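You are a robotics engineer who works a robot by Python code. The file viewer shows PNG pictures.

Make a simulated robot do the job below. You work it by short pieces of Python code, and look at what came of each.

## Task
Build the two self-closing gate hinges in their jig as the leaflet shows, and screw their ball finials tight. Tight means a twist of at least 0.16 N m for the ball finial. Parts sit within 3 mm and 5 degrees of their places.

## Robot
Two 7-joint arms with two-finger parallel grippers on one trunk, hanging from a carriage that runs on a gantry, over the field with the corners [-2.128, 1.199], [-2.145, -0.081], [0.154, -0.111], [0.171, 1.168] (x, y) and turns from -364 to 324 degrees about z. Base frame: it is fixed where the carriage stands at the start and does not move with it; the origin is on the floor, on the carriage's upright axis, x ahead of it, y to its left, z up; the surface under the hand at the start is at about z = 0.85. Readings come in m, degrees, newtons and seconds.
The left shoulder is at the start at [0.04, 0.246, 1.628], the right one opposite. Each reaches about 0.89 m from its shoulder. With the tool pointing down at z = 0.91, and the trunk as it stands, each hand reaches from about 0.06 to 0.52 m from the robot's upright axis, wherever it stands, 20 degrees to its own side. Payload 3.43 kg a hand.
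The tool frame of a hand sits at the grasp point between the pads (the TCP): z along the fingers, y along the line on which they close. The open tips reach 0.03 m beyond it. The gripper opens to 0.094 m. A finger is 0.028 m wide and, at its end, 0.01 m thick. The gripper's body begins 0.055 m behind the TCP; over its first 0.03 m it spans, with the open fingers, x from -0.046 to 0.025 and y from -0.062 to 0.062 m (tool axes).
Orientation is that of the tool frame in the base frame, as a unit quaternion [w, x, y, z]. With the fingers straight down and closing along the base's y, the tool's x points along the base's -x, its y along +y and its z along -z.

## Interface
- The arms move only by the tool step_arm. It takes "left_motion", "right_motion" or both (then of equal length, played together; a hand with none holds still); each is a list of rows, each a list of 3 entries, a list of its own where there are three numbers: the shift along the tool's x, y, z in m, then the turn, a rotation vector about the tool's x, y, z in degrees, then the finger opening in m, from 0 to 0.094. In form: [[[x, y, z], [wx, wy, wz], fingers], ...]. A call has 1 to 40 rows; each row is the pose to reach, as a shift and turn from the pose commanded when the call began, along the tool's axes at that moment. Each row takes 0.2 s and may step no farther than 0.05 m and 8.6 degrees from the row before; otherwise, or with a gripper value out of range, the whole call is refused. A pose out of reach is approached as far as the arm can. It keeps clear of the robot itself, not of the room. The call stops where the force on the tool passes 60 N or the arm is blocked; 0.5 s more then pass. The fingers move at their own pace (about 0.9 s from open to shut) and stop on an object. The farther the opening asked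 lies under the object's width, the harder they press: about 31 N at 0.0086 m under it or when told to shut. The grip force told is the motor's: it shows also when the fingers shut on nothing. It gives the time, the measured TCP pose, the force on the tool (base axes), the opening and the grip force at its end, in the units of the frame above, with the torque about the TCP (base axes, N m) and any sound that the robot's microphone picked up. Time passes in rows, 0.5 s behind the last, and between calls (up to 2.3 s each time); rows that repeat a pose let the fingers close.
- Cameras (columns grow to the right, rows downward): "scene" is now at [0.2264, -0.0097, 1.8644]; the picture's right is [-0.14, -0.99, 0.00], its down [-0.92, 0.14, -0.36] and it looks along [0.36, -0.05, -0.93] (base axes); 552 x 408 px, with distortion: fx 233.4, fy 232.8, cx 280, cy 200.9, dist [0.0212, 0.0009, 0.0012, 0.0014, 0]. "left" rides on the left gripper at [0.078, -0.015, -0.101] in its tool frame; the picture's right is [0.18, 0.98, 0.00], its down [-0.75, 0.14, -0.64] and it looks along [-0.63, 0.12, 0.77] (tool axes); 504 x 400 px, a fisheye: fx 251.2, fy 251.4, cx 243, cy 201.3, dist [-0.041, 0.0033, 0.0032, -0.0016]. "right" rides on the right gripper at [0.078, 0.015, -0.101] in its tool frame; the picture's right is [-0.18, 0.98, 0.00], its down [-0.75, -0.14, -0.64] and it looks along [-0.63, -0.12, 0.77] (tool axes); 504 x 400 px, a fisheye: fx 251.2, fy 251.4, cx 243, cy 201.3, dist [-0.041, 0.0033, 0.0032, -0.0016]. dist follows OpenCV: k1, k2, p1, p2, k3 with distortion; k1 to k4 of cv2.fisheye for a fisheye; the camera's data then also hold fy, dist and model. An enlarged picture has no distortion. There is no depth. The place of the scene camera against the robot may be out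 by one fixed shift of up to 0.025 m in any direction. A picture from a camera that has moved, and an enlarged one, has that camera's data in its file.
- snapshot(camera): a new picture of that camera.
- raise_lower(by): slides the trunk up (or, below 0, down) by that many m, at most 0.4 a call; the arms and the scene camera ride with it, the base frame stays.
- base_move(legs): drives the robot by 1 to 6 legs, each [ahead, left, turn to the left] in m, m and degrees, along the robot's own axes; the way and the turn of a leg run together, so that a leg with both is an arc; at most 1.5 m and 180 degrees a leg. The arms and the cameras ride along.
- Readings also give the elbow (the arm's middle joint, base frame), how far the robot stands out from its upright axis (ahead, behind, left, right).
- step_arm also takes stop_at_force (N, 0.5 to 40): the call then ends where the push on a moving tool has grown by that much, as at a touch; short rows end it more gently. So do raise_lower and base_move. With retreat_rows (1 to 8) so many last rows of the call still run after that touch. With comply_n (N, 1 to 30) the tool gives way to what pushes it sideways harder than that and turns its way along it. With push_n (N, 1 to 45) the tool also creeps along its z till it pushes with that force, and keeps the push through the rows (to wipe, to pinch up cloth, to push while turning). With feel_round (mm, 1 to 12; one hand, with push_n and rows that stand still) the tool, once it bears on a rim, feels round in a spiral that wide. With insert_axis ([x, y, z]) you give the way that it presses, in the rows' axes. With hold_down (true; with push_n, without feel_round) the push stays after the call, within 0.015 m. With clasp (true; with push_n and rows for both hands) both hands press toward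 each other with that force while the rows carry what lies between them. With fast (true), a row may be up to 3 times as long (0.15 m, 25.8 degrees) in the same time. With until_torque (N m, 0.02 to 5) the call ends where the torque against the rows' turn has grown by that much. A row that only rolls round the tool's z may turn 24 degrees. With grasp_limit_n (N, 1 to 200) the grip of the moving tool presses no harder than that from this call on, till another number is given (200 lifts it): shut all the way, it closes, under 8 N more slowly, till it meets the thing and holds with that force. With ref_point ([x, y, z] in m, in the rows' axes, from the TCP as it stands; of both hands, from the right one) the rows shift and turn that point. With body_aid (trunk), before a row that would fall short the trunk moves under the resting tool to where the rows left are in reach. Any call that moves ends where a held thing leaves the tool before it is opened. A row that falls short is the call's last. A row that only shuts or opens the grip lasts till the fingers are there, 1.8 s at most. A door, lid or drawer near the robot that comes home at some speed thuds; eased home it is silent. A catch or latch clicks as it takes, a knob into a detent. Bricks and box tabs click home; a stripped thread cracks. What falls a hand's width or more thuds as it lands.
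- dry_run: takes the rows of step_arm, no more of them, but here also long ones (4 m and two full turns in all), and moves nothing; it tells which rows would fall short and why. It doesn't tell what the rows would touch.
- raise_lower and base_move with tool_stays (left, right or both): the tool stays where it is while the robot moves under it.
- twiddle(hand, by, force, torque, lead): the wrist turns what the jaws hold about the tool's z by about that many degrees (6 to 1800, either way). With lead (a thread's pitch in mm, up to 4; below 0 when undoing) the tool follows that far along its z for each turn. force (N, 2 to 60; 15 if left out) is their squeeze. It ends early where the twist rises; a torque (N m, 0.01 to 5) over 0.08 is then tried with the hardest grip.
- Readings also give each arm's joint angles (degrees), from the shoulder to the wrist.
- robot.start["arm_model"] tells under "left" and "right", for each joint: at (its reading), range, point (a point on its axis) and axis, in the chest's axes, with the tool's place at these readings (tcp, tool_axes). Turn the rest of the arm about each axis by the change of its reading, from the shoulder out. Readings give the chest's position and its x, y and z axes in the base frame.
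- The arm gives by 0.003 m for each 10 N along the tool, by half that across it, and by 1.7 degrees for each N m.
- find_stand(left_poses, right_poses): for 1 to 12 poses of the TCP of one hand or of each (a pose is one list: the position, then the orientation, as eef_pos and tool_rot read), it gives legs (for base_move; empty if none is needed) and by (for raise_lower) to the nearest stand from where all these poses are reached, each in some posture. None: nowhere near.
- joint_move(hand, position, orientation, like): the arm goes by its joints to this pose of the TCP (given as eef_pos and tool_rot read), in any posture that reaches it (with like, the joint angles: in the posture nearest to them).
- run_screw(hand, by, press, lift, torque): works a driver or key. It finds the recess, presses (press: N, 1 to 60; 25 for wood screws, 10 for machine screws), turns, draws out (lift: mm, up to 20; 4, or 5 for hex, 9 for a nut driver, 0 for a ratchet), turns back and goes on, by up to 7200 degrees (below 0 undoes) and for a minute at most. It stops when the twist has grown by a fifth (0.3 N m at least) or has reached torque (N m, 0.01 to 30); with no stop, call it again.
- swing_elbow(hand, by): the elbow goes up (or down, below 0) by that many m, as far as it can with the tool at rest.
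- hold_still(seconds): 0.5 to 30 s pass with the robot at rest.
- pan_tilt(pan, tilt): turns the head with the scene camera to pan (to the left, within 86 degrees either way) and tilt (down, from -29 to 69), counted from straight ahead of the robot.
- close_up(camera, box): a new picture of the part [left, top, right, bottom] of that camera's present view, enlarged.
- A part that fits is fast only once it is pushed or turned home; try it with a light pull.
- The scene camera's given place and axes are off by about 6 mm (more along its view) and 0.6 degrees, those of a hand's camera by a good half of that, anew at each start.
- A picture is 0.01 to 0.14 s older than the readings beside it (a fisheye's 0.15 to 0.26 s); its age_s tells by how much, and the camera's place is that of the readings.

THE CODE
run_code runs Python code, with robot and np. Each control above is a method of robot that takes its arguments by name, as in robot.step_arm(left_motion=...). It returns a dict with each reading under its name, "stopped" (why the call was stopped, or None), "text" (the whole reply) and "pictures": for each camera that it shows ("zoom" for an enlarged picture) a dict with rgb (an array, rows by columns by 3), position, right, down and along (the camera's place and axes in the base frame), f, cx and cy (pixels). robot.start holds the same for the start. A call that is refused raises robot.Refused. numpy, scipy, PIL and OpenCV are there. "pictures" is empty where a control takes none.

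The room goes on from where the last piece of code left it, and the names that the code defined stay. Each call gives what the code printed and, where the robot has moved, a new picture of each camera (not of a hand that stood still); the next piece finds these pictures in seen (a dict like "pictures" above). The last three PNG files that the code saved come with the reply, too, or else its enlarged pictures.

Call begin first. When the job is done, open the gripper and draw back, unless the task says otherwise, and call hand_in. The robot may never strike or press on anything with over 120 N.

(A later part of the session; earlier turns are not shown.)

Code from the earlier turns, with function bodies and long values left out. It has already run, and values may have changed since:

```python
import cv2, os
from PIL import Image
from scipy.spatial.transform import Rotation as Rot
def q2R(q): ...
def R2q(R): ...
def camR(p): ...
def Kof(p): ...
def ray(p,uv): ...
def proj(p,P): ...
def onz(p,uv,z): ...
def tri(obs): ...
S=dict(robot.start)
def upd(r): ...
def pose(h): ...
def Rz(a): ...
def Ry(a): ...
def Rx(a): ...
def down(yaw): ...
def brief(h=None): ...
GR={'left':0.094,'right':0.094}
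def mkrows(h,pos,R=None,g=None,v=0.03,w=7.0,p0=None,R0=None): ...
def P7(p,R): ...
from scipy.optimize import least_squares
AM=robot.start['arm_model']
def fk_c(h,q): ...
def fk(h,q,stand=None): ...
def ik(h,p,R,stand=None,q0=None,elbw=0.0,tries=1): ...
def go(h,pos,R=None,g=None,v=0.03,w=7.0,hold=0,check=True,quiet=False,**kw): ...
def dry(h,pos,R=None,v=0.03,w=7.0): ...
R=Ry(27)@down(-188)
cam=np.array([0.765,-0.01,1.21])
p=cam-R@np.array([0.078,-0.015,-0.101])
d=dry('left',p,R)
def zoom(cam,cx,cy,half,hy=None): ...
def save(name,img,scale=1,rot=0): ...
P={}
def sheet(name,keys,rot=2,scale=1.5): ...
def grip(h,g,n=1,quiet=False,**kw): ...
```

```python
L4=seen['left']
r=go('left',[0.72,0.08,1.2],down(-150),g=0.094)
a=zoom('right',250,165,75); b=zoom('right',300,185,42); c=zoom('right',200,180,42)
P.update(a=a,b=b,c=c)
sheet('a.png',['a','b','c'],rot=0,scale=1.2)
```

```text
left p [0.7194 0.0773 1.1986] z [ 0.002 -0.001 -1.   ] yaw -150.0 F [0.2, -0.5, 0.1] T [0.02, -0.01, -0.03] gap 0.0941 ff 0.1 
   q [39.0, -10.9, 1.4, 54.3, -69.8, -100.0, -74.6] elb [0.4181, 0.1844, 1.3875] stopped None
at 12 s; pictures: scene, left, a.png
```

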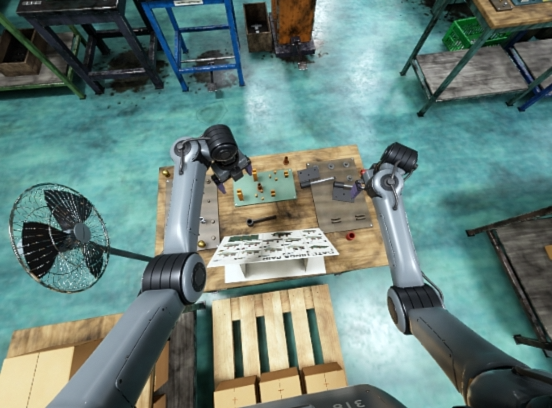

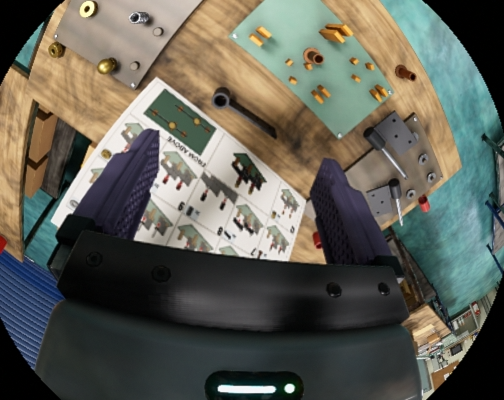

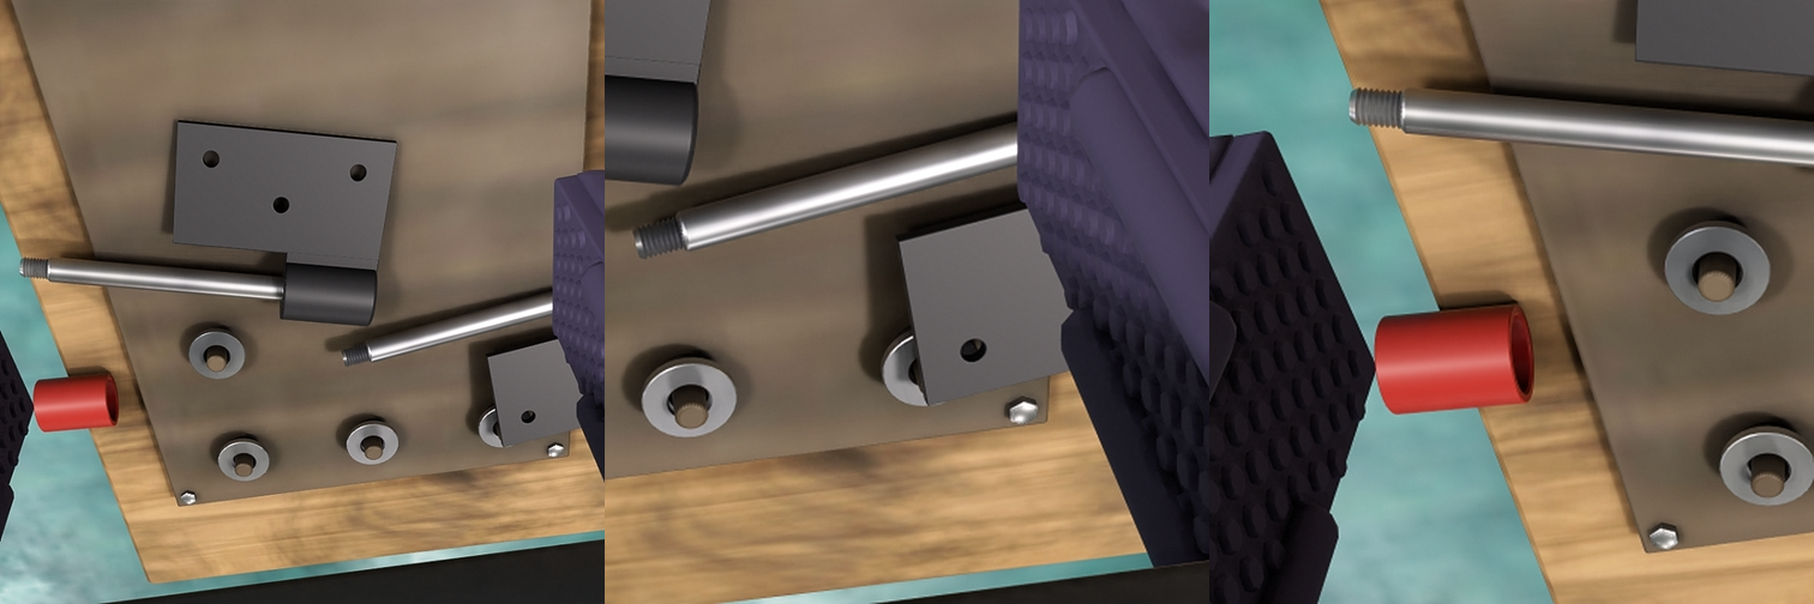

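```python
LOG=[]
def rel(h,pic):
    p,R=pose(h); return R.T@(pic['position']-p), Rot.from_matrix(R.T@camR(pic)).as_rotvec(degrees=True)
def logpic(h,pic=None,tag=''):
    if pic is None: pic=robot.snapshot(camera=h)['pictures'][h]
    p,R=pose(h); d=dict(pic); d.update(h=h,tp=p,tR=R,tag=tag); LOG.append(d); print('LOG',len(LOG)-1,tag,*rel(h,pic)); return d
logpic('left',seen['left']); logpic('right')
r=go('left',[0.70,0.25,1.15],down(-80)); logpic('left')
r=go('left',[0.70,0.33,1.12],down(-20)); logpic('left')
```

```text
LOG 0  [ 0.0777 -0.0138 -0.1026] [-33.2314 -27.6883  75.7865]
LOG 1  [ 0.0758  0.0137 -0.1015] [-29.0458 -35.0132  96.0323]
left p [0.699  0.2519 1.1521] z [-0.001 -0.002 -1.   ] yaw -80.0 F [-0.3, 0.2, 0.7] T [-0.02, -0.01, -0.04] gap 0.0941 ff 0.0 
   q [26.1, -0.8, 11.8, 69.7, -48.4, -97.8, -42.3] elb [0.3573, 0.2474, 1.3371] stopped None
LOG 2  [ 0.0767 -0.0123 -0.1018] [-33.2493 -27.4266  75.9308]
left p [0.7008 0.3315 1.1199] z [ 0.001  0.006 -1.   ] yaw -19.8 F [-0.1, -0.5, -0.4] T [-0.03, 0.04, 0.01] gap 0.0941 ff 0.0 
   q [23.9, 4.9, 11.2, 67.0, -21.0, -91.3, -11.2] elb [0.3478, 0.2839, 1.3289] stopped None
LOG 3  [ 0.0769 -0.0154 -0.1007] [-33.1773 -27.5241  76.072 ]
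at 16 s; pictures: scene, left
```

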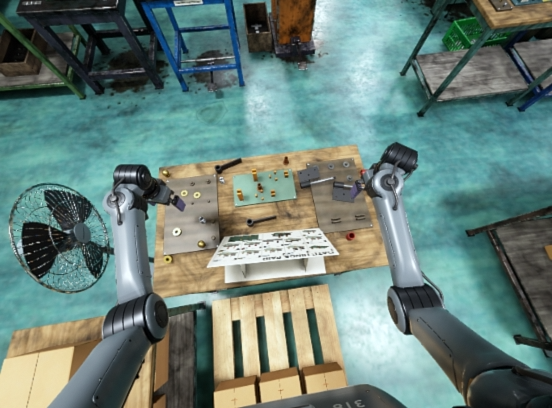

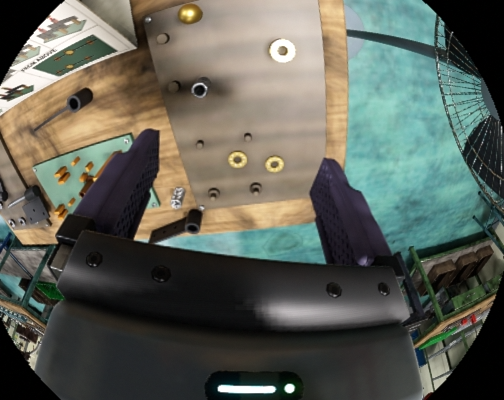

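```python
def rstep(h,d,w=(0,0,0),n=1,hold=0,**kw):
    rows=[[(np.array(d,float)*i/n).tolist(),(np.array(w,float)*i/n).tolist(),float(GR[h])] for i in range(1,n+1)]
    rows+=[rows[-1]]*hold
    return upd(robot.step_arm(**{h+'_motion':rows},**kw))
c0=LOG[-1]; p0,R0=pose('left'); acc=np.zeros(3)
for d in ([0.01,0,0],[0,0.01,0],[-0.01,0,0],[0,-0.01,0],[0,0,0.01],[0,0,-0.01],[0,0,0]):
    r=rstep('left',d,hold=2); acc+=d
    pic=r['pictures'].get('left') or robot.snapshot(camera='left')['pictures']['left']
    p,R=pose('left')
    print(acc,'tcp',(1000*(R0.T@(p-p0)-acc)).round(2),'cam',(1000*(R0.T@(pic['position']-c0['position'])-acc)).round(2),'camrot',Rot.from_matrix(camR(c0).T@camR(pic)).as_rotvec(degrees=True).round(2),'fk',(1000*(R0.T@(fk('left',S['left_joint angles'])[0]-p0)-acc)).round(2),list(r['pictures']))
    d=dict(pic); d.update(h='left',tp=p,tR=R,tag='small'); LOG.append(d)
```

```text
[0.01 0.   0.  ] tcp [ 0.15 -1.32 -0.1 ] cam [ 0.18 -0.36 -1.79] camrot [-0.1  -0.1  -0.06] fk [-0.8   1.06 -0.09] []
[0.01 0.01 0.  ] tcp [-0.54  0.62 -0.03] cam [-0.73  0.69  0.07] camrot [-0.03 -0.19 -0.  ] fk [-0.62  0.78  0.1 ] []
[0.   0.01 0.  ] tcp [ 0.02  0.09 -0.14] cam [ 1.14 -0.94 -1.15] camrot [-0.08 -0.15  0.05] fk [-0.    1.09  0.24] []
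[0. 0. 0.] tcp [ 1.53  0.41 -0.9 ] cam [ 0.5   1.1  -1.29] camrot [ 0.02 -0.17 -0.14] fk [0.42 0.39 0.03] []
[0.   0.   0.01] tcp [ 0.22  0.29 -1.4 ] cam [-0.74  1.17 -2.39] camrot [-0.02 -0.24 -0.07] fk [-0.6   1.94 -0.88] []
[0. 0. 0.] tcp [ 1.25 -0.66 -0.9 ] cam [-0.27 -0.74 -2.4 ] camrot [-0.07 -0.15 -0.05] fk [-0.6   0.55 -0.95] []
[0. 0. 0.] tcp [ 1.13 -0.4  -0.9 ] cam [-0.42 -0.58 -2.4 ] camrot [-0.07 -0.13 -0.06] fk [-0.42  0.29 -0.33] []
at 22 s; pictures: scene
```

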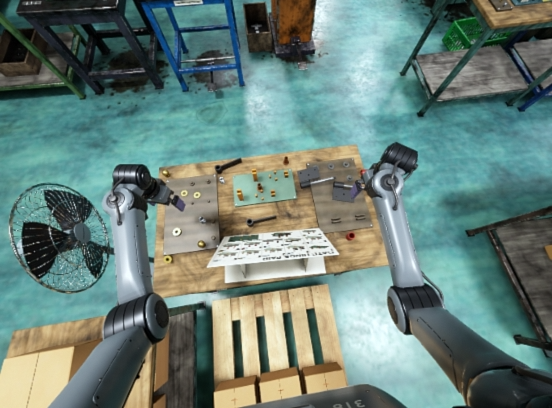

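```python
def ikm(h,p,R,stand,q0):
    rg=np.array(AM[h]['range']); mid=rg.mean(1); hw=(rg[:,1]-rg[:,0])/2
    def f(q):
        pp,RR,pts=fk(h,q,stand)
        return np.r_[(pp-p)*100,Rot.from_matrix(R.T@RR).as_rotvec()*20,0.05*((q-mid)/hw)**3]
    s=least_squares(f,np.clip(q0,rg[:,0]+3,rg[:,1]-3),bounds=(rg[:,0]+1,rg[:,1]-1),max_nfev=60)
    return s.x,np.linalg.norm(s.fun[:6]),fk(h,s.x,stand)[2][3]
T={'pinN_lo':([0.775,-0.01,0.90],-90),'pinN_hi':([0.775,-0.01,1.12],-90),'pinF_lo':([0.86,-0.06,0.90],-90),'pinF_hi':([0.86,-0.06,1.12],-90),'strapF':([0.95,0.15,0.89],-90),'finialF':([0.9,0.47,0.89],-20),'collarN':([0.55,0.43,0.88],-20),'bushF':([0.94,-0.14,0.88],-60),'washer':([0.9,-0.42,0.89],-60)}
for st in [(0.155,0.1,-60,1.45),(0.155,0.0,-70,1.42),(0.155,-0.1,-75,1.42),(0.155,0.2,-45,1.42)]:
    print(st)
    for n,(p,yaw) in T.items():
        q,e,el=ikm('left',np.array(p),down(yaw),st,np.array([30,20,10,60,-10,-80,0.]))
        print('  ',n,q.round(0),round(e,2),el.round(2))
```

```text
(0.155, 0.1, -60, 1.45)
   pinN_lo [  8.   6.  39.  80. -40. -90. -30.] 0.0 [0.47 0.16 1.12]
   pinN_hi [   9.    5.   32.  113.   -0. -114.  -63.] 3.52 [0.47 0.15 1.12]
   pinF_lo [ 24.  23.  25.  50. -45. -78. -18.] 0.0 [0.59 0.13 1.18]
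   pinF_hi [  25.   15.   29.   88.   -0. -114.  -62.] 1.21 [0.56 0.1  1.17]
   strapF [ 18.  35.  45.  36. -33. -72. -52.] 0.0 [0.63 0.21 1.21]
   finialF [  1.  42.  88.  31.  -2. -73. -47.] 0.0 [0.61 0.31 1.22]
   collarN [  7. -13. 125. 102. -40. -87. -44.] 0.0 [0.36 0.14 1.11]
   bushF [ 49.  23.  18.  10.  -0. -58. -29.] 3.41 [0.64 0.04 1.27]
   washer [ 57.   8.   5.  10.  -0. -46. -10.] 13.96 [ 0.58 -0.04  1.29]
(0.155, 0.0, -70, 1.42)
   pinN_lo [  1.  -3.  66.  99. -16. -97. -71.] 0.0 [0.42 0.03 1.08]
   pinN_hi [   0.    0.   61.  128.   -0. -114.  -81.] 5.51 [0.43 0.04 1.08]
   pinF_lo [  9.  13.  63.  78. -33. -94. -51.] 0.0 [0.52 0.02 1.1 ]
   pinF_hi [  10.   15.   56.  107.   -0. -114.  -77.] 4.36 [0.53 0.02 1.11]
   strapF [ -2.  38.  79.  44. -44. -77. -58.] 0.0 [0.62 0.13 1.17]
   finialF [-28.  52. 124.  10.  -0. -62. -60.] 2.73 [0.63 0.24 1.26]
   collarN [  -4.    3.  131.   88.   35.  -93. -116.] 0.0 [0.42 0.1  1.09]
   bushF [ 22.  30.  44.  43. -20. -79. -22.] 0.0 [ 0.62 -0.01  1.17]
   washer [ 54.  22.  15.  10.  -0. -59. -17.] 4.73 [ 0.62 -0.16  1.26]
(0.155, -0.1, -75, 1.42)
   pinN_lo [  3.  -2.  92.  98. -23. -97. -84.] 0.0 [ 0.43 -0.08  1.08]
   pinN_hi [   0.   -0.   85.  128.   -0. -114. -100.] 5.51 [ 0.43 -0.07  1.08]
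   pinF_lo [  4.  12.  84.  81. -33. -95. -66.] 0.0 [ 0.51 -0.07  1.1 ]
   pinF_hi [   3.   14.   76.  111.   -0. -114.  -92.] 4.65 [ 0.52 -0.07  1.1 ]
   strapF [-12.  42. 100.  34. -23. -76. -89.] 0.0 [0.63 0.04 1.19]
   finialF [-41.  46. 140.  10.  -0. -54. -68.] 8.56 [0.61 0.15 1.27]
   collarN [ -21.   14.  146.   61.   27.  -86. -115.] 0.92 [0.46 0.09 1.13]
   bushF [  9.  28.  67.  56. -22. -84. -33.] 0.0 [ 0.59 -0.08  1.14]
   washer [ 38.  28.  30.  28.  -1. -74. -24.] 0.0 [ 0.62 -0.23  1.21]
(0.155, 0.2, -45, 1.42)
   pinN_lo [ 34.   9.   3.  51. -47. -82.  -6.] 0.0 [0.54 0.23 1.16]
   pinN_hi [  33.    2.    4.   86.    0. -114.  -50.] 2.16 [0.52 0.21 1.15]
   pinF_lo [ 57.   5.   3.  10.  -0. -64. -51.] 1.74 [0.59 0.16 1.26]
   pinF_hi [  53.    5.   -0.   52.   12. -106.  -61.] 0.0 [0.58 0.16 1.24]
   strapF [ 53.  22.  16.  10.  -0. -65. -72.] 0.61 [0.64 0.25 1.26]
   finialF [ 15.  31.  54.  50. -32. -82.  -3.] 0.0 [0.56 0.42 1.16]
   collarN [  3. -22.  93. 112. -83. -92.  15.] 0.41 [0.3  0.27 1.09]
   bushF [ 58.   4.   3.  10.  -0. -51. -20.] 10.48 [0.59 0.15 1.27]
   washer [ 61.  -8.  -5.  10.  -0. -39.  -5.] 24.03 [0.54 0.09 1.28]
at 22 s; pictures: none, as the robot has not moved
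```

```python
for n,(x,y,h) in {'a':(255,170,45),'b':(180,212,42),'c':(190,55,48),'d':(283,50,42),'e':(70,108,45),'f':(75,175,50)}.items(): P[n]=zoom('left',x,y,h)
sheet('a.png',['a','b','c'],rot=0,scale=1.1); sheet('b.png',['d','e','f'],rot=0,scale=1.1)
r=go('left',[0.72,0.42,1.13],down(15)); logpic('left')
```

```text
left p [0.7204 0.4203 1.1293] z [-0.003 -0.004 -1.   ] yaw 15.1 F [-0.5, -0.6, 0.4] T [0.06, -0.05, 0.02] gap 0.0941 ff 0.0 
   q [30.6, 9.8, 16.2, 57.1, -6.7, -89.2, 2.7] elb [0.3755, 0.3121, 1.3569] stopped None
LOG 11  [ 0.0779 -0.0161 -0.0998] [-33.2431 -27.7593  76.0024]
at 23 s; pictures: scene, left, a.png, b.png
```

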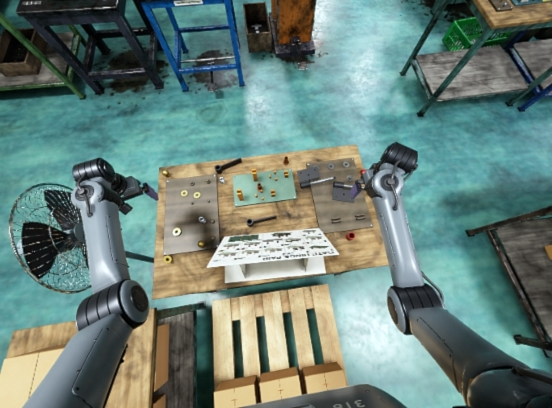

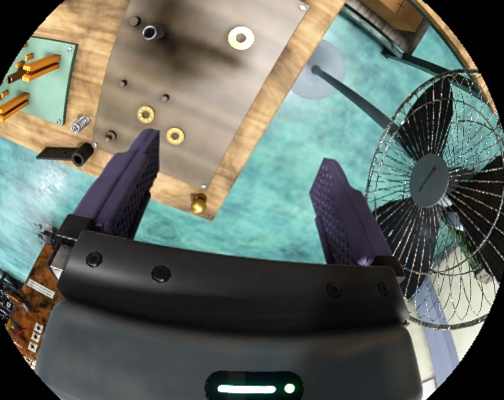

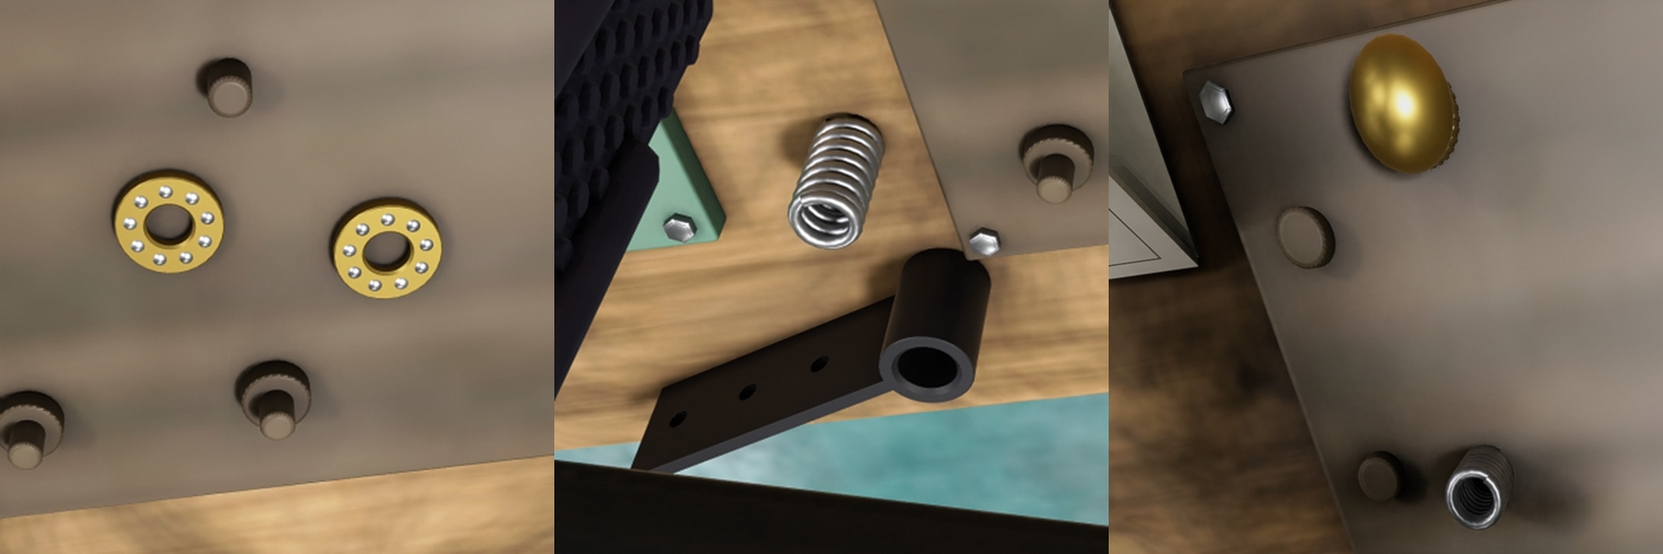

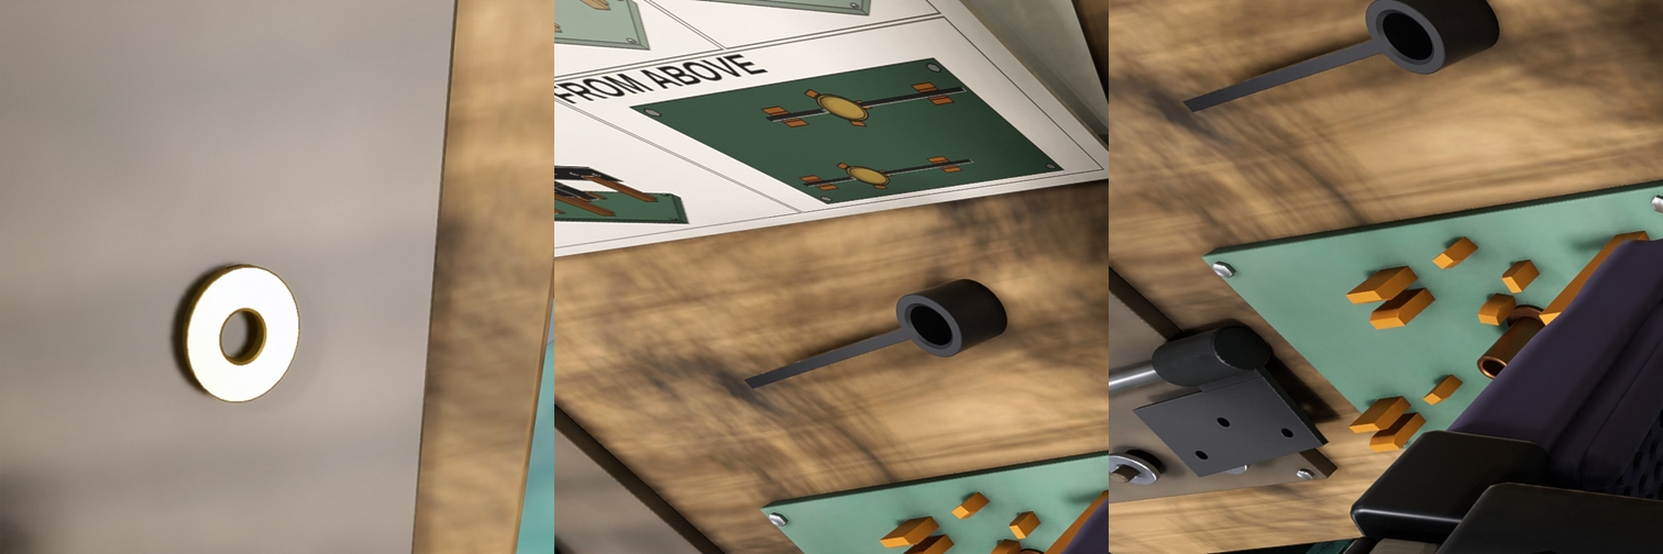

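```python
P['a']=zoom('left',198,200,42); 
r=go('left',[0.62,0.33,1.2],down(15),quiet=True); logpic('left')
P['b']=zoom('left',340,35,42)
r=upd(robot.base_move(legs=[[0.0,0.0,-35]])); brief(); print(S['robot x, y, heading']); logpic('left')
r=upd(robot.base_move(legs=[[0.0,0.0,-35]])); brief(); print(S['robot x, y, heading']); logpic('left')
sheet('a.png',['a','b'],rot=0)
```

```text
LOG 12  [ 0.0778 -0.0169 -0.101 ] [-33.2545 -27.5717  75.9206]
left p [ 0.7223 -0.0059  1.2004] z [ 0.     0.002 -1.   ] yaw -20.1 F [0.1, -0.2, -0.3] T [0.04, 0.0, 0.03] gap 0.0941 ff 0.0 
   q [56.3, 49.6, -68.1, 87.3, -84.0, -21.0, 137.3] elb [0.6238, 0.2592, 1.5028] stopped None
right p [ 0.333  -0.5721  1.1656] z [ 0.001 -0.003 -1.   ] yaw -34.9 F [-0.4, -0.2, 0.3] T [-0.01, -0.05, 0.03] gap 0.0939 ff 0.0 
   q [12.3, 9.3, 1.0, 89.5, 37.1, -105.0, -39.1] elb [0.0858, -0.3268, 1.3088] stopped None
[0.1428, 0.005, -34.9]
LOG 13  [ 0.0757 -0.0152 -0.1007] [-33.3843 -27.679   75.8105]
left p [ 0.6168 -0.3341  1.2003] z [ 0.002  0.004 -1.   ] yaw -54.6 F [0.0, 0.9, 0.1] T [-0.01, -0.03, 0.0] gap 0.0941 ff 0.1 
   q [56.3, 49.6, -68.1, 87.3, -84.0, -21.0, 137.3] elb [0.6838, -0.0579, 1.503] stopped None
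right p [-0.0242 -0.579   1.1668] z [ 0.002 -0.001 -1.   ] yaw -69.5 F [-0.3, 0.1, 0.4] T [-0.04, -0.03, -0.01] gap 0.0939 ff 0.1 
   q [12.3, 9.3, 1.0, 89.5, 37.1, -105.0, -39.1] elb [-0.0936, -0.2373, 1.3074] stopped None
[0.142, -0.0006, -69.4]
LOG 14  [ 0.0769 -0.0152 -0.1017] [-33.3024 -27.7715  75.9999]
at 31 s; pictures: scene, right, left, a.png
```

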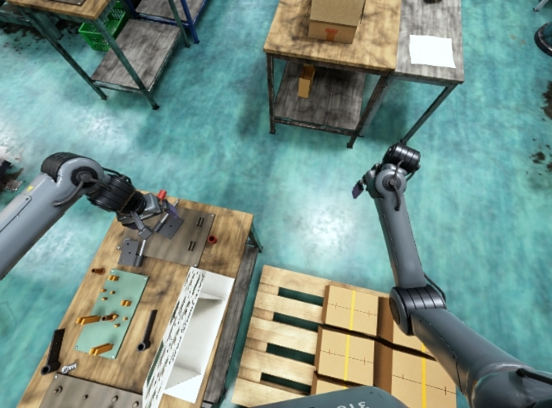

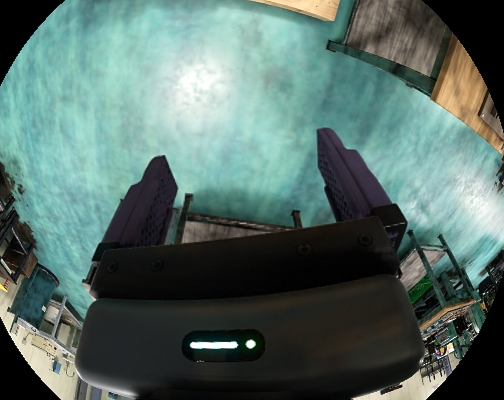

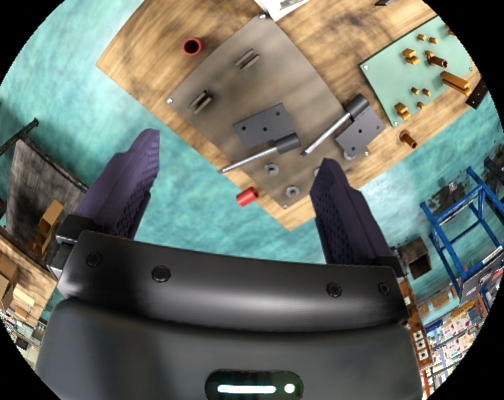

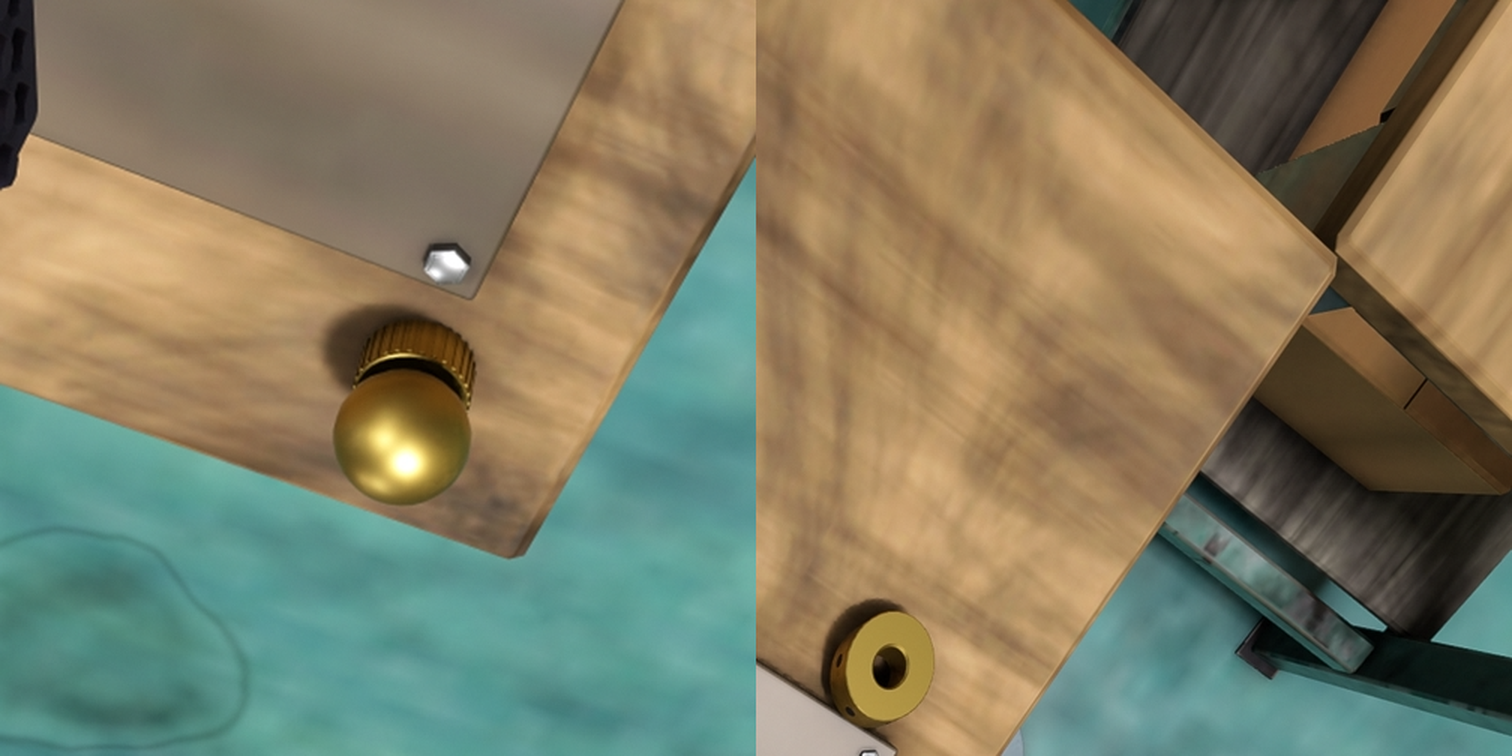

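```python
r=upd(robot.pan_tilt(pan=75,tilt=68))
def dryok(h,pos,R=None,v=0.03,w=7.0):
    r=robot.dry_run(**{h+'_motion':mkrows(h,pos,R,None,v,w)}); 
    t=r['text']; ok=t.startswith('every row is in reach')
    if not ok or len(t.split('\n')[0])>25: print('DRY:',t)
    return ok
def cap(h,tag='',boxes=([90,0,260,135],[230,0,400,135],[160,110,330,245])):
    d=logpic(h,tag=tag)
    d['zooms']=[robot.close_up(camera=h,box=b)['pictures']['zoom'] for b in boxes]
    return d
cap('left')
for p,yaw in [([0.72,-0.30,1.17],-30),([0.78,-0.25,1.15],-60),([0.78,-0.25,1.15],-100)]:
    if dryok('left',p,down(yaw)): go('left',p,down(yaw)); cap('left')
```

```text
LOG 15  [ 0.0765 -0.0155 -0.102 ] [-33.2777 -27.5868  76.0481]
left p [ 0.7196 -0.3019  1.1701] z [-0.005  0.005 -1.   ] yaw -30.0 F [0.4, -0.3, 0.0] T [-0.01, -0.02, 0.0] gap 0.0941 ff 0.0 
   q [59.2, 56.3, -77.3, 75.3, -73.0, -12.5, 144.7] elb [0.7001, -0.0308, 1.5229] stopped None
LOG 16  [ 0.0779 -0.0148 -0.1008] [-33.421  -27.6193  75.9255]
left p [ 0.7818 -0.2469  1.1486] z [ 0.003 -0.002 -1.   ] yaw -59.6 F [0.1, 0.1, 0.4] T [-0.04, 0.02, 0.0] gap 0.0941 ff 0.0 
   q [60.1, 62.9, -84.8, 72.1, -65.1, -6.1, 106.9] elb [0.7131, 0.0004, 1.5375] stopped None
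LOG 17  [ 0.0761 -0.015  -0.1015] [-33.3237 -27.6482  76.0402]
left p [ 0.7784 -0.2515  1.1514] z [-0.    -0.003 -1.   ] yaw -100.4 F [0.2, -0.1, 0.5] T [0.01, -0.03, -0.02] gap 0.0941 ff 0.0 
   q [63.2, 62.7, -89.2, 72.8, -64.1, -4.8, 67.9] elb [0.7077, -0.0048, 1.5417] stopped None
LOG 18  [ 0.0767 -0.0143 -0.1015] [-33.3642 -27.5739  76.0732]
at 37 s; pictures: scene, left, 096_zoom.png, 097_zoom.png, 098_zoom.png
```

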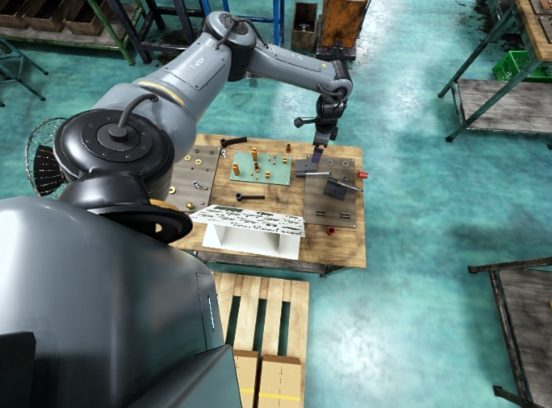

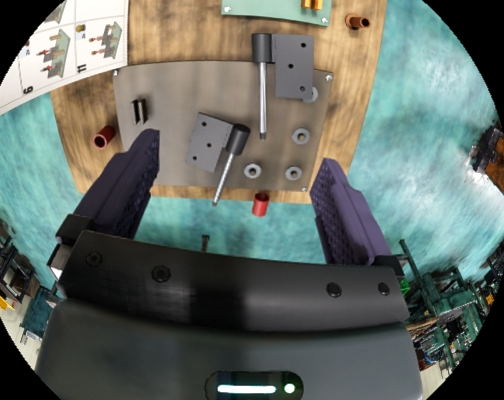

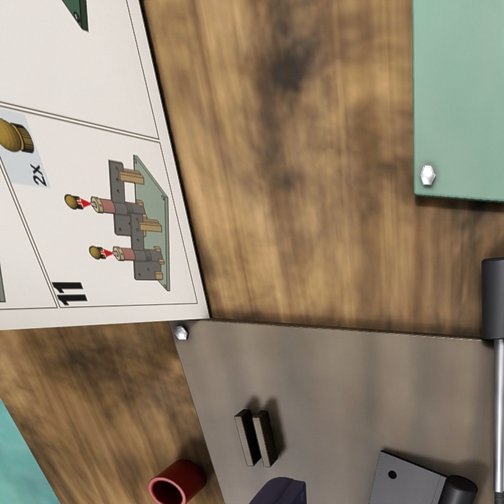

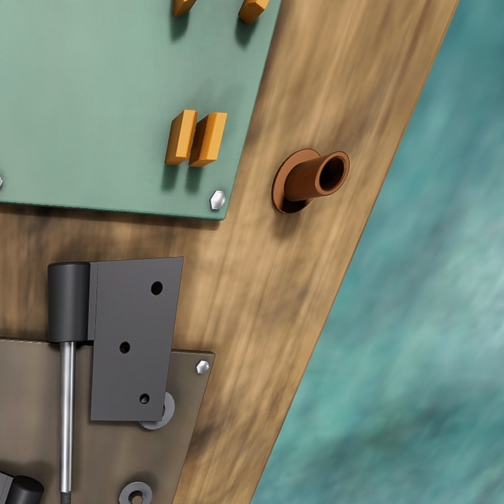

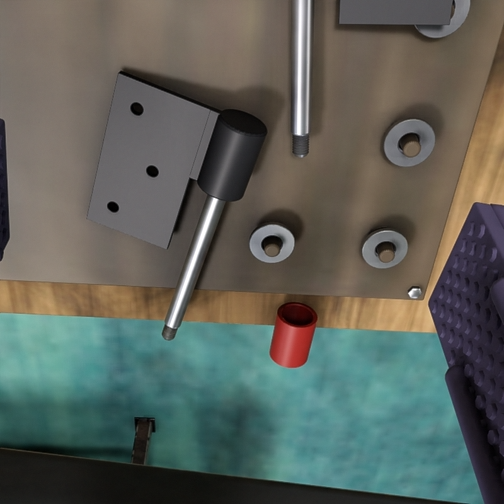

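```python
def nopic(): save('z.png',np.zeros((8,8,3),np.uint8))
for p,yaw in [([0.78,-0.25,1.12],-150),([0.76,-0.2,1.12],160),([0.78,-0.08,1.12],150),([0.78,-0.02,1.12],-170),([0.80,-0.02,1.10],-130),([0.82,-0.05,1.08],-90),([0.82,0.0,1.10],-50),([0.80,0.05,1.12],-90)]:
    if dryok('left',p,down(yaw)): go('left',p,down(yaw)); cap('left')
    else: break
nopic()
```

```text
left p [ 0.7811 -0.2499  1.1191] z [ 0.003 -0.003 -1.   ] yaw -150.1 F [0.0, 0.4, -0.3] T [-0.02, 0.03, 0.0] gap 0.0941 ff 0.1 
   q [65.3, 59.5, -99.0, 68.3, -57.1, -0.9, 18.9] elb [0.707, -0.0233, 1.5425] stopped None
LOG 19  [ 0.0779 -0.0134 -0.1022] [-33.2162 -27.7031  76.0403]
left p [ 0.7588 -0.2004  1.121 ] z [ 0.001  0.004 -1.   ] yaw 160.1 F [0.0, -0.6, -0.6] T [0.02, -0.02, 0.01] gap 0.0941 ff 0.1 
   q [67.6, 67.4, -105.7, 81.7, -53.0, -3.6, -26.1] elb [0.7169, 0.0221, 1.5602] stopped None
LOG 20  [ 0.0787 -0.0136 -0.1007] [-33.1366 -27.5496  76.0036]
left p [ 0.7816 -0.0794  1.1208] z [-0.005  0.003 -1.   ] yaw 150.0 F [-0.6, 0.0, -0.3] T [-0.01, 0.02, -0.01] gap 0.0941 ff 0.0 
   q [63.1, 83.2, -107.9, 90.5, -45.5, -3.2, -44.2] elb [0.7202, 0.1128, 1.5886] stopped None
LOG 21  [ 0.0777 -0.0144 -0.1008] [-33.2718 -27.4631  75.8698]
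left p [ 0.7772 -0.0195  1.1181] z [ 0.006  0.001 -1.   ] yaw -169.8 F [0.1, 0.2, -1.1] T [0.01, -0.01, -0.02] gap 0.0941 ff 0.1 
   q [57.3, 90.0, -107.5, 94.8, -39.7, -3.9, -7.3] elb [0.709, 0.1503, 1.6047] stopped None
LOG 22  [ 0.0795 -0.014  -0.1004] [-33.3175 -27.653   75.801 ]
left p [ 0.8016 -0.0211  1.1012] z [-0.002 -0.001 -1.   ] yaw -130.2 F [-0.3, 0.2, 0.9] T [-0.02, -0.02, 0.02] gap 0.0941 ff 0.0 
   q [54.0, 86.5, -106.0, 87.3, -38.1, 0.3, 30.5] elb [0.7154, 0.1335, 1.5928] stopped None
LOG 23  [ 0.0776 -0.0138 -0.1014] [-33.2832 -27.6575  75.9116]
left p [ 0.8191 -0.0513  1.0798] z [-0.001 -0.001 -1.   ] yaw -89.5 F [0.4, -1.0, 0.1] T [0.0, -0.03, 0.01] gap 0.0941 ff 0.2 
   q [50.3, 79.6, -101.5, 78.1, -38.8, 2.5, 70.3] elb [0.7171, 0.1011, 1.5676] stopped None
LOG 24  [ 0.0776 -0.0133 -0.1014] [-33.4298 -27.4395  76.2359]
left p [0.82   0.0009 1.1004] z [ 0.001  0.002 -1.   ] yaw -50.6 F [-0.4, 0.7, 0.3] T [0.0, -0.02, 0.02] gap 0.0941 ff 0.1 
   q [45.0, 87.5, -98.5, 84.2, -36.5, 2.7, 107.3] elb [0.7111, 0.1391, 1.5938] stopped None
LOG 25  [ 0.0765 -0.015  -0.1007] [-33.4534 -27.8069  75.8522]
left p [0.8014 0.0505 1.1208] z [-0.001 -0.001 -1.   ] yaw -89.8 F [-0.4, 0.2, 0.0] T [0.02, 0.02, -0.01] gap 0.0941 ff 0.1 
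   q [40.8, 95.3, -98.9, 92.2, -31.9, 2.3, 67.2] elb [0.7026, 0.1714, 1.626] stopped None
LOG 26  [ 0.0773 -0.013  -0.1002] [-33.16   -27.6846  76.0205]
at 51 s; pictures: scene, left, z.png
```

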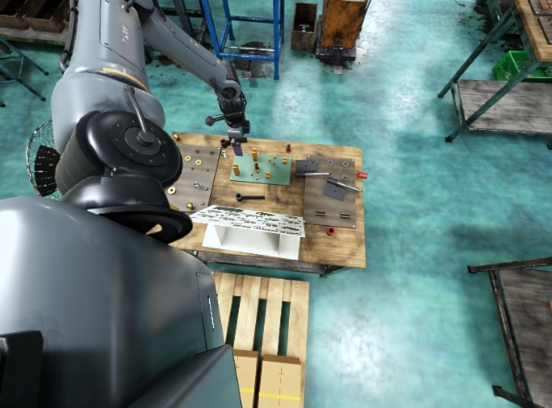

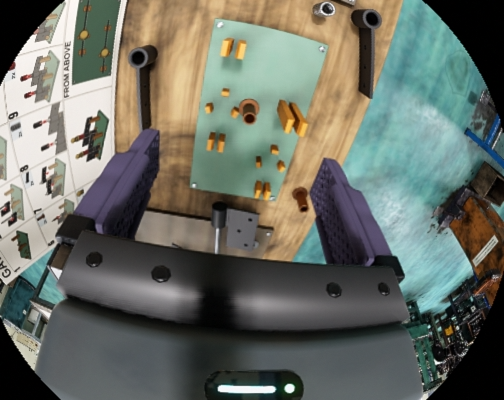

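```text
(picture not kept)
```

```python
from scipy import ndimage as ndi
# gripper mask in the left fisheye (open fingers)
GM=np.zeros((400,504),np.uint8)
cv2.fillPoly(GM,[np.array([[0,400],[0,270],[45,240],[70,200],[105,150],[140,122],[165,125],[165,175],[140,232],[320,258],[304,190],[322,152],[345,155],[385,215],[415,260],[503,300],[503,400]])],1)
def ortho(pic,x0,x1,y0,y1,res,z,fish=None,interp=cv2.INTER_LINEAR):
    xs=np.arange(x1,x0,-res); ys=np.arange(y1,y0,-res)
    X,Y=np.meshgrid(xs,ys,indexing='ij'); Pw=np.c_[X.ravel(),Y.ravel(),np.full(X.size,z)]
    uv=proj(pic,Pw).reshape(len(xs),len(ys),2).astype(np.float32)
    H,W=pic['rgb'].shape[:2]
    front=((Pw-pic['position'])@pic['along']).reshape(len(xs),len(ys))>0.01
    ok=front&(uv[...,0]>1)&(uv[...,0]<W-2)&(uv[...,1]>1)&(uv[...,1]<H-2)
    im=cv2.remap(pic['rgb'],uv[...,0],uv[...,1],interp)
    if fish is not None:
        u2=proj(fish,Pw).reshape(len(xs),len(ys),2).astype(np.float32)
        ok&=cv2.remap(GM,u2[...,0],u2[...,1],cv2.INTER_NEAREST)==0
    im[~ok]=0
    return im,ok
EXT=(0.40,1.0,-0.52,0.50); RES=0.0005
def mosaic(d,z=0.85,ext=EXT,res=RES):
    im,ok=ortho(d,*ext,res,z,fish=d); src=np.where(ok,0,-1)
    for k,zz in enumerate(d.get('zooms',[])):
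        i2,o2=ortho(zz,*ext,res,z,fish=d); im[o2]=i2[o2]; ok|=o2; src[o2]=k+1
    return im,ok,src
a=mosaic(LOG[26]); b=mosaic(LOG[21])
save('a.png',np.vstack([a[0],b[0]]),0.6)
print({k:v for k,v in LOG[26]['zooms'][0].items() if k!='rgb'})
```

```text
{'position': array([0.7883, 0.1279, 1.2209]), 'right': array([ 0.9827,  0.1849, -0.003 ]), 'down': array([ 0.1435, -0.7525,  0.6427]), 'along': array([ 0.1166, -0.632 , -0.7661]), 'f': 442.4, 'cx': 463.5, 'cy': 616.6, 'age_s': 0.184}
at 51 s; pictures: a.png
```

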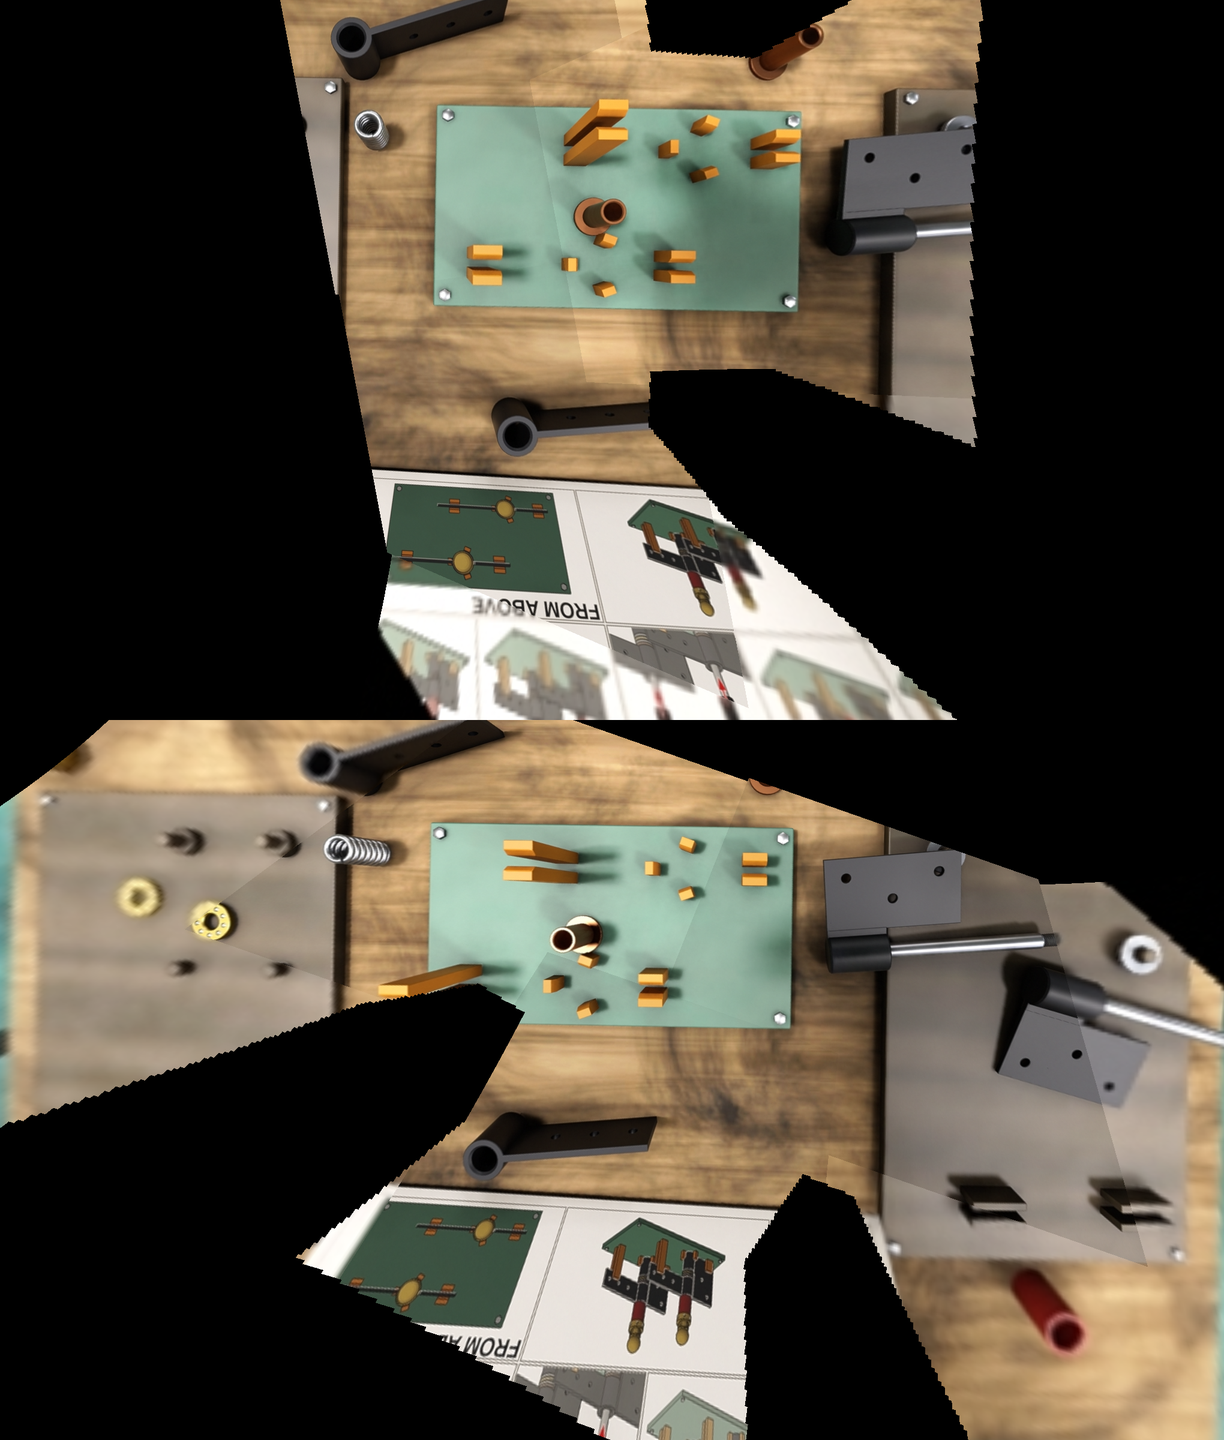

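```python
def woodmask(im):
    hsv=cv2.cvtColor(im,cv2.COLOR_RGB2HSV).astype(int)
    return (hsv[...,0]>=8)&(hsv[...,0]<=24)&(hsv[...,1]>45)&(hsv[...,1]<185)&(hsv[...,2]>35)&(hsv[...,2]<253)
def hp(im,ok):
    g=np.log(cv2.cvtColor(im,cv2.COLOR_RGB2GRAY).astype(np.float32)+10); w=ok.astype(np.float32)
    f=lambda s:cv2.GaussianBlur(g*w,(0,0),s)/(cv2.GaussianBlur(w,(0,0),s)+1e-6)
    return (f(1.2)-f(6))*w
def w2p(x,y,ext=EXT,res=RES): return (ext[1]-x)/res,(ext[3]-y)/res
def p2w(i,j,ext=EXT,res=RES): return ext[1]-i*res,ext[3]-j*res
def iswood(x,y):
    if not(0.42<x<0.975 and -0.49<y<0.47): return False
    if 0.555<x<0.93 and (-0.48<y<-0.225 or 0.205<y<0.47): return False
    if 0.735<x<0.92 and -0.17<y<0.14: return False
    if x<0.61 and -0.245<y<0.21: return False
    return True
VW=[]
for vi in range(15,27):
    d=LOG[vi]
    for zz in d['zooms']:
        im,ok=ortho(zz,*EXT,RES,0.85,fish=d); wm=ok&woodmask(im)
        wm=ndi.binary_closing(wm,iterations=1)&ok
        VW.append((vi,zz,hp(im,wm),wm))
def subpix(c):
    _,mx,_,(j,i)=cv2.minMaxLoc(c)
    if i in(0,c.shape[0]-1) or j in(0,c.shape[1]-1): return None
    g=np.array([c[i+1,j]-c[i-1,j],c[i,j+1]-c[i,j-1]])/2
    H=np.array([[c[i+1,j]+c[i-1,j]-2*c[i,j],(c[i+1,j+1]+c[i-1,j-1]-c[i+1,j-1]-c[i-1,j+1])/4],[0,c[i,j+1]+c[i,j-1]-2*c[i,j]]]); H[1,0]=H[0,1]
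    if np.linalg.eigvalsh(-H)[0]<0.003: return None
    s=-np.linalg.solve(H,g)
    if abs(s).max()>1.2: return None
    return i+s[0],j+s[1],mx
HP=20; SR=24; TR=[]
for x in np.arange(0.43,0.975,0.014):
  for y in np.arange(-0.485,0.47,0.014):
    if not all(iswood(x+a,y+b) for a in(-.01,.01) for b in(-.01,.01)): continue
    i,j=[int(round(t)) for t in w2p(x,y)]
    if i-HP-SR<0 or j-HP-SR<0 or i+HP+SR>=VW[0][2].shape[0] or j+HP+SR>=VW[0][2].shape[1]: continue
    c=[v for v in VW if v[3][i-HP:i+HP+1,j-HP:j+HP+1].mean()>0.995]
    if len(set(v[0] for v in c))<2: continue
    c.sort(key=lambda v:np.linalg.norm(v[1]['position']-[x,y,0.85]))
    t=c[0][2][i-HP:i+HP+1,j-HP:j+HP+1]; obs={c[0][0]:(c[0][1],proj(c[0][1],[*p2w(i,j),0.85]))}
    for v in c[1:]:
        if v[0] in obs: continue
        s=subpix(cv2.matchTemplate(v[2][i-HP-SR:i+HP+SR+1,j-HP-SR:j+HP+SR+1],t,cv2.TM_CCOEFF_NORMED))
        if s and s[2]>0.8: obs[v[0]]=(v[1],proj(v[1],[*p2w(i-SR+s[0],j-SR+s[1]),0.85]))
    if len(obs)>=2: TR.append({k:camR(o[0]).T@ray(*o) for k,o in obs.items()})
print(len(TR),sum(len(t) for t in TR),{k:sum(k in t for t in TR) for k in range(15,27)})
```

```text
413 2249 {15: 204, 16: 187, 17: 167, 18: 114, 19: 191, 20: 123, 21: 190, 22: 237, 23: 234, 24: 154, 25: 233, 26: 215}
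at 51 s; pictures: none, as the robot has not moved
```

```python
VI=list(range(15,27)); idx={v:i for i,v in enumerate(VI)}
ov=np.array([idx[k] for t in TR for k in t]); op=np.array([n for n,t in enumerate(TR) for k in t]); od=np.array([t[k] for t in TR for k in t])
C0=np.array([LOG[v]['position'] for v in VI]); 
def orth(R):
    u,s,vt=np.linalg.svd(R); return u@vt
RC0=np.array([orth(camR(LOG[v])) for v in VI])
def poses(x):
    dt=x[:3]*1e-3; dr=Rot.from_rotvec(x[3:6],degrees=True).as_matrix(); pv=x[7:].reshape(-1,6)
    Rv=Rot.from_rotvec(pv[:,3:],degrees=True).as_matrix()@RC0@dr
    return C0+RC0@dt+pv[:,:3]*1e-3,Rv
wt=np.ones(len(ov))
def resid(x,raw=False):
    C,Rv=poses(x); dd=od*np.array([1+x[6]*1e-3,1+x[6]*1e-3,1]); d=np.einsum('nij,nj->ni',Rv[ov],dd); o=C[ov]
    X=(o+d*((0.85-o[:,2])/d[:,2])[:,None])[:,:2]
    M=np.c_[np.bincount(op,X[:,0]*wt),np.bincount(op,X[:,1]*wt)]/np.bincount(op,wt)[:,None]
    e=(X-M[op])*1e3
    if raw: return e,M
    pv=x[7:].reshape(-1,6)
    return np.r_[(e*np.sqrt(wt)[:,None]).ravel()/0.25,(pv[:,:3]/0.7).ravel(),(pv[:,3:]/0.1).ravel(),x[:3]/3,x[3:6]/0.4,x[6]/1.0]
x=np.zeros(7+6*len(VI))
for it in range(4):
    s=least_squares(resid,x); x=s.x; e,M=resid(x,True); n=np.linalg.norm(e,axis=1); wt=1/(1+(n/0.3)**2)**2+1e-6
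    print(np.median(n),x[:7].round(2))
print(x[7:].reshape(-1,6).round(2))
cov=np.linalg.inv(s.jac.T@s.jac); print(np.sqrt(np.diag(cov))[:7].round(2))
XB=x.copy(); MB=M.copy()
RtC=Rot.from_matrix([LOG[v]['tR'].T@orth(camR(LOG[v])) for v in range(27) if LOG[v]['h']=='left']).mean().as_matrix()
TtC=np.mean([LOG[v]['tR'].T@(LOG[v]['position']-LOG[v]['tp']) for v in range(27) if LOG[v]['h']=='left'],0)
print(RtC,TtC,'dt in tool',RtC@x[:3])
```

```text
0.05890718389212979 [ 2.2  -0.18  6.85  0.01  0.02 -0.27  0.15]
0.055552368076244495 [ 2.17 -0.02  6.56  0.01  0.02 -0.27  0.25]
0.05480986504135877 [ 2.18 -0.01  6.55  0.    0.02 -0.27  0.29]
0.05462397092724543 [ 2.18 -0.01  6.56  0.    0.02 -0.27  0.31]
[[-0.12 -0.34 -0.88 -0.07 -0.03 -0.05]
 [ 1.06  0.05 -0.93  0.01 -0.05 -0.46]
 [-0.51 -0.11 -0.42 -0.02  0.03 -0.01]
 [-1.49 -0.04  0.27 -0.08  0.07  2.29]
 [-0.58  0.01  0.32  0.04 -0.07  0.76]
 [ 0.65  0.27  0.27  0.03 -0.03  0.86]
 [-0.04  0.13  0.4   0.12 -0.25 -0.  ]
 [ 0.77 -2.16  1.26 -0.15 -0.14 -0.84]
 [-0.31  0.41  0.95 -0.01  0.03 -0.06]
 [ 0.5   0.14 -0.69 -0.14  0.02 -0.9 ]
 [ 1.39  1.07 -0.84  0.06 -0.03 -1.68]
 [-1.31  0.56  0.01 -0.01 -0.14  0.1 ]]
[0.3  0.35 0.58 0.03 0.06 0.07 0.27]
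[[ 0.1839 -0.7535 -0.6312]
 [ 0.9829  0.1408  0.1184]
 [-0.0003 -0.6422  0.7666]] [ 0.077  -0.0148 -0.1013] dt in tool [-3.7317  2.9192  5.0302]
at 51 s; pictures: none, as the robot has not moved
```

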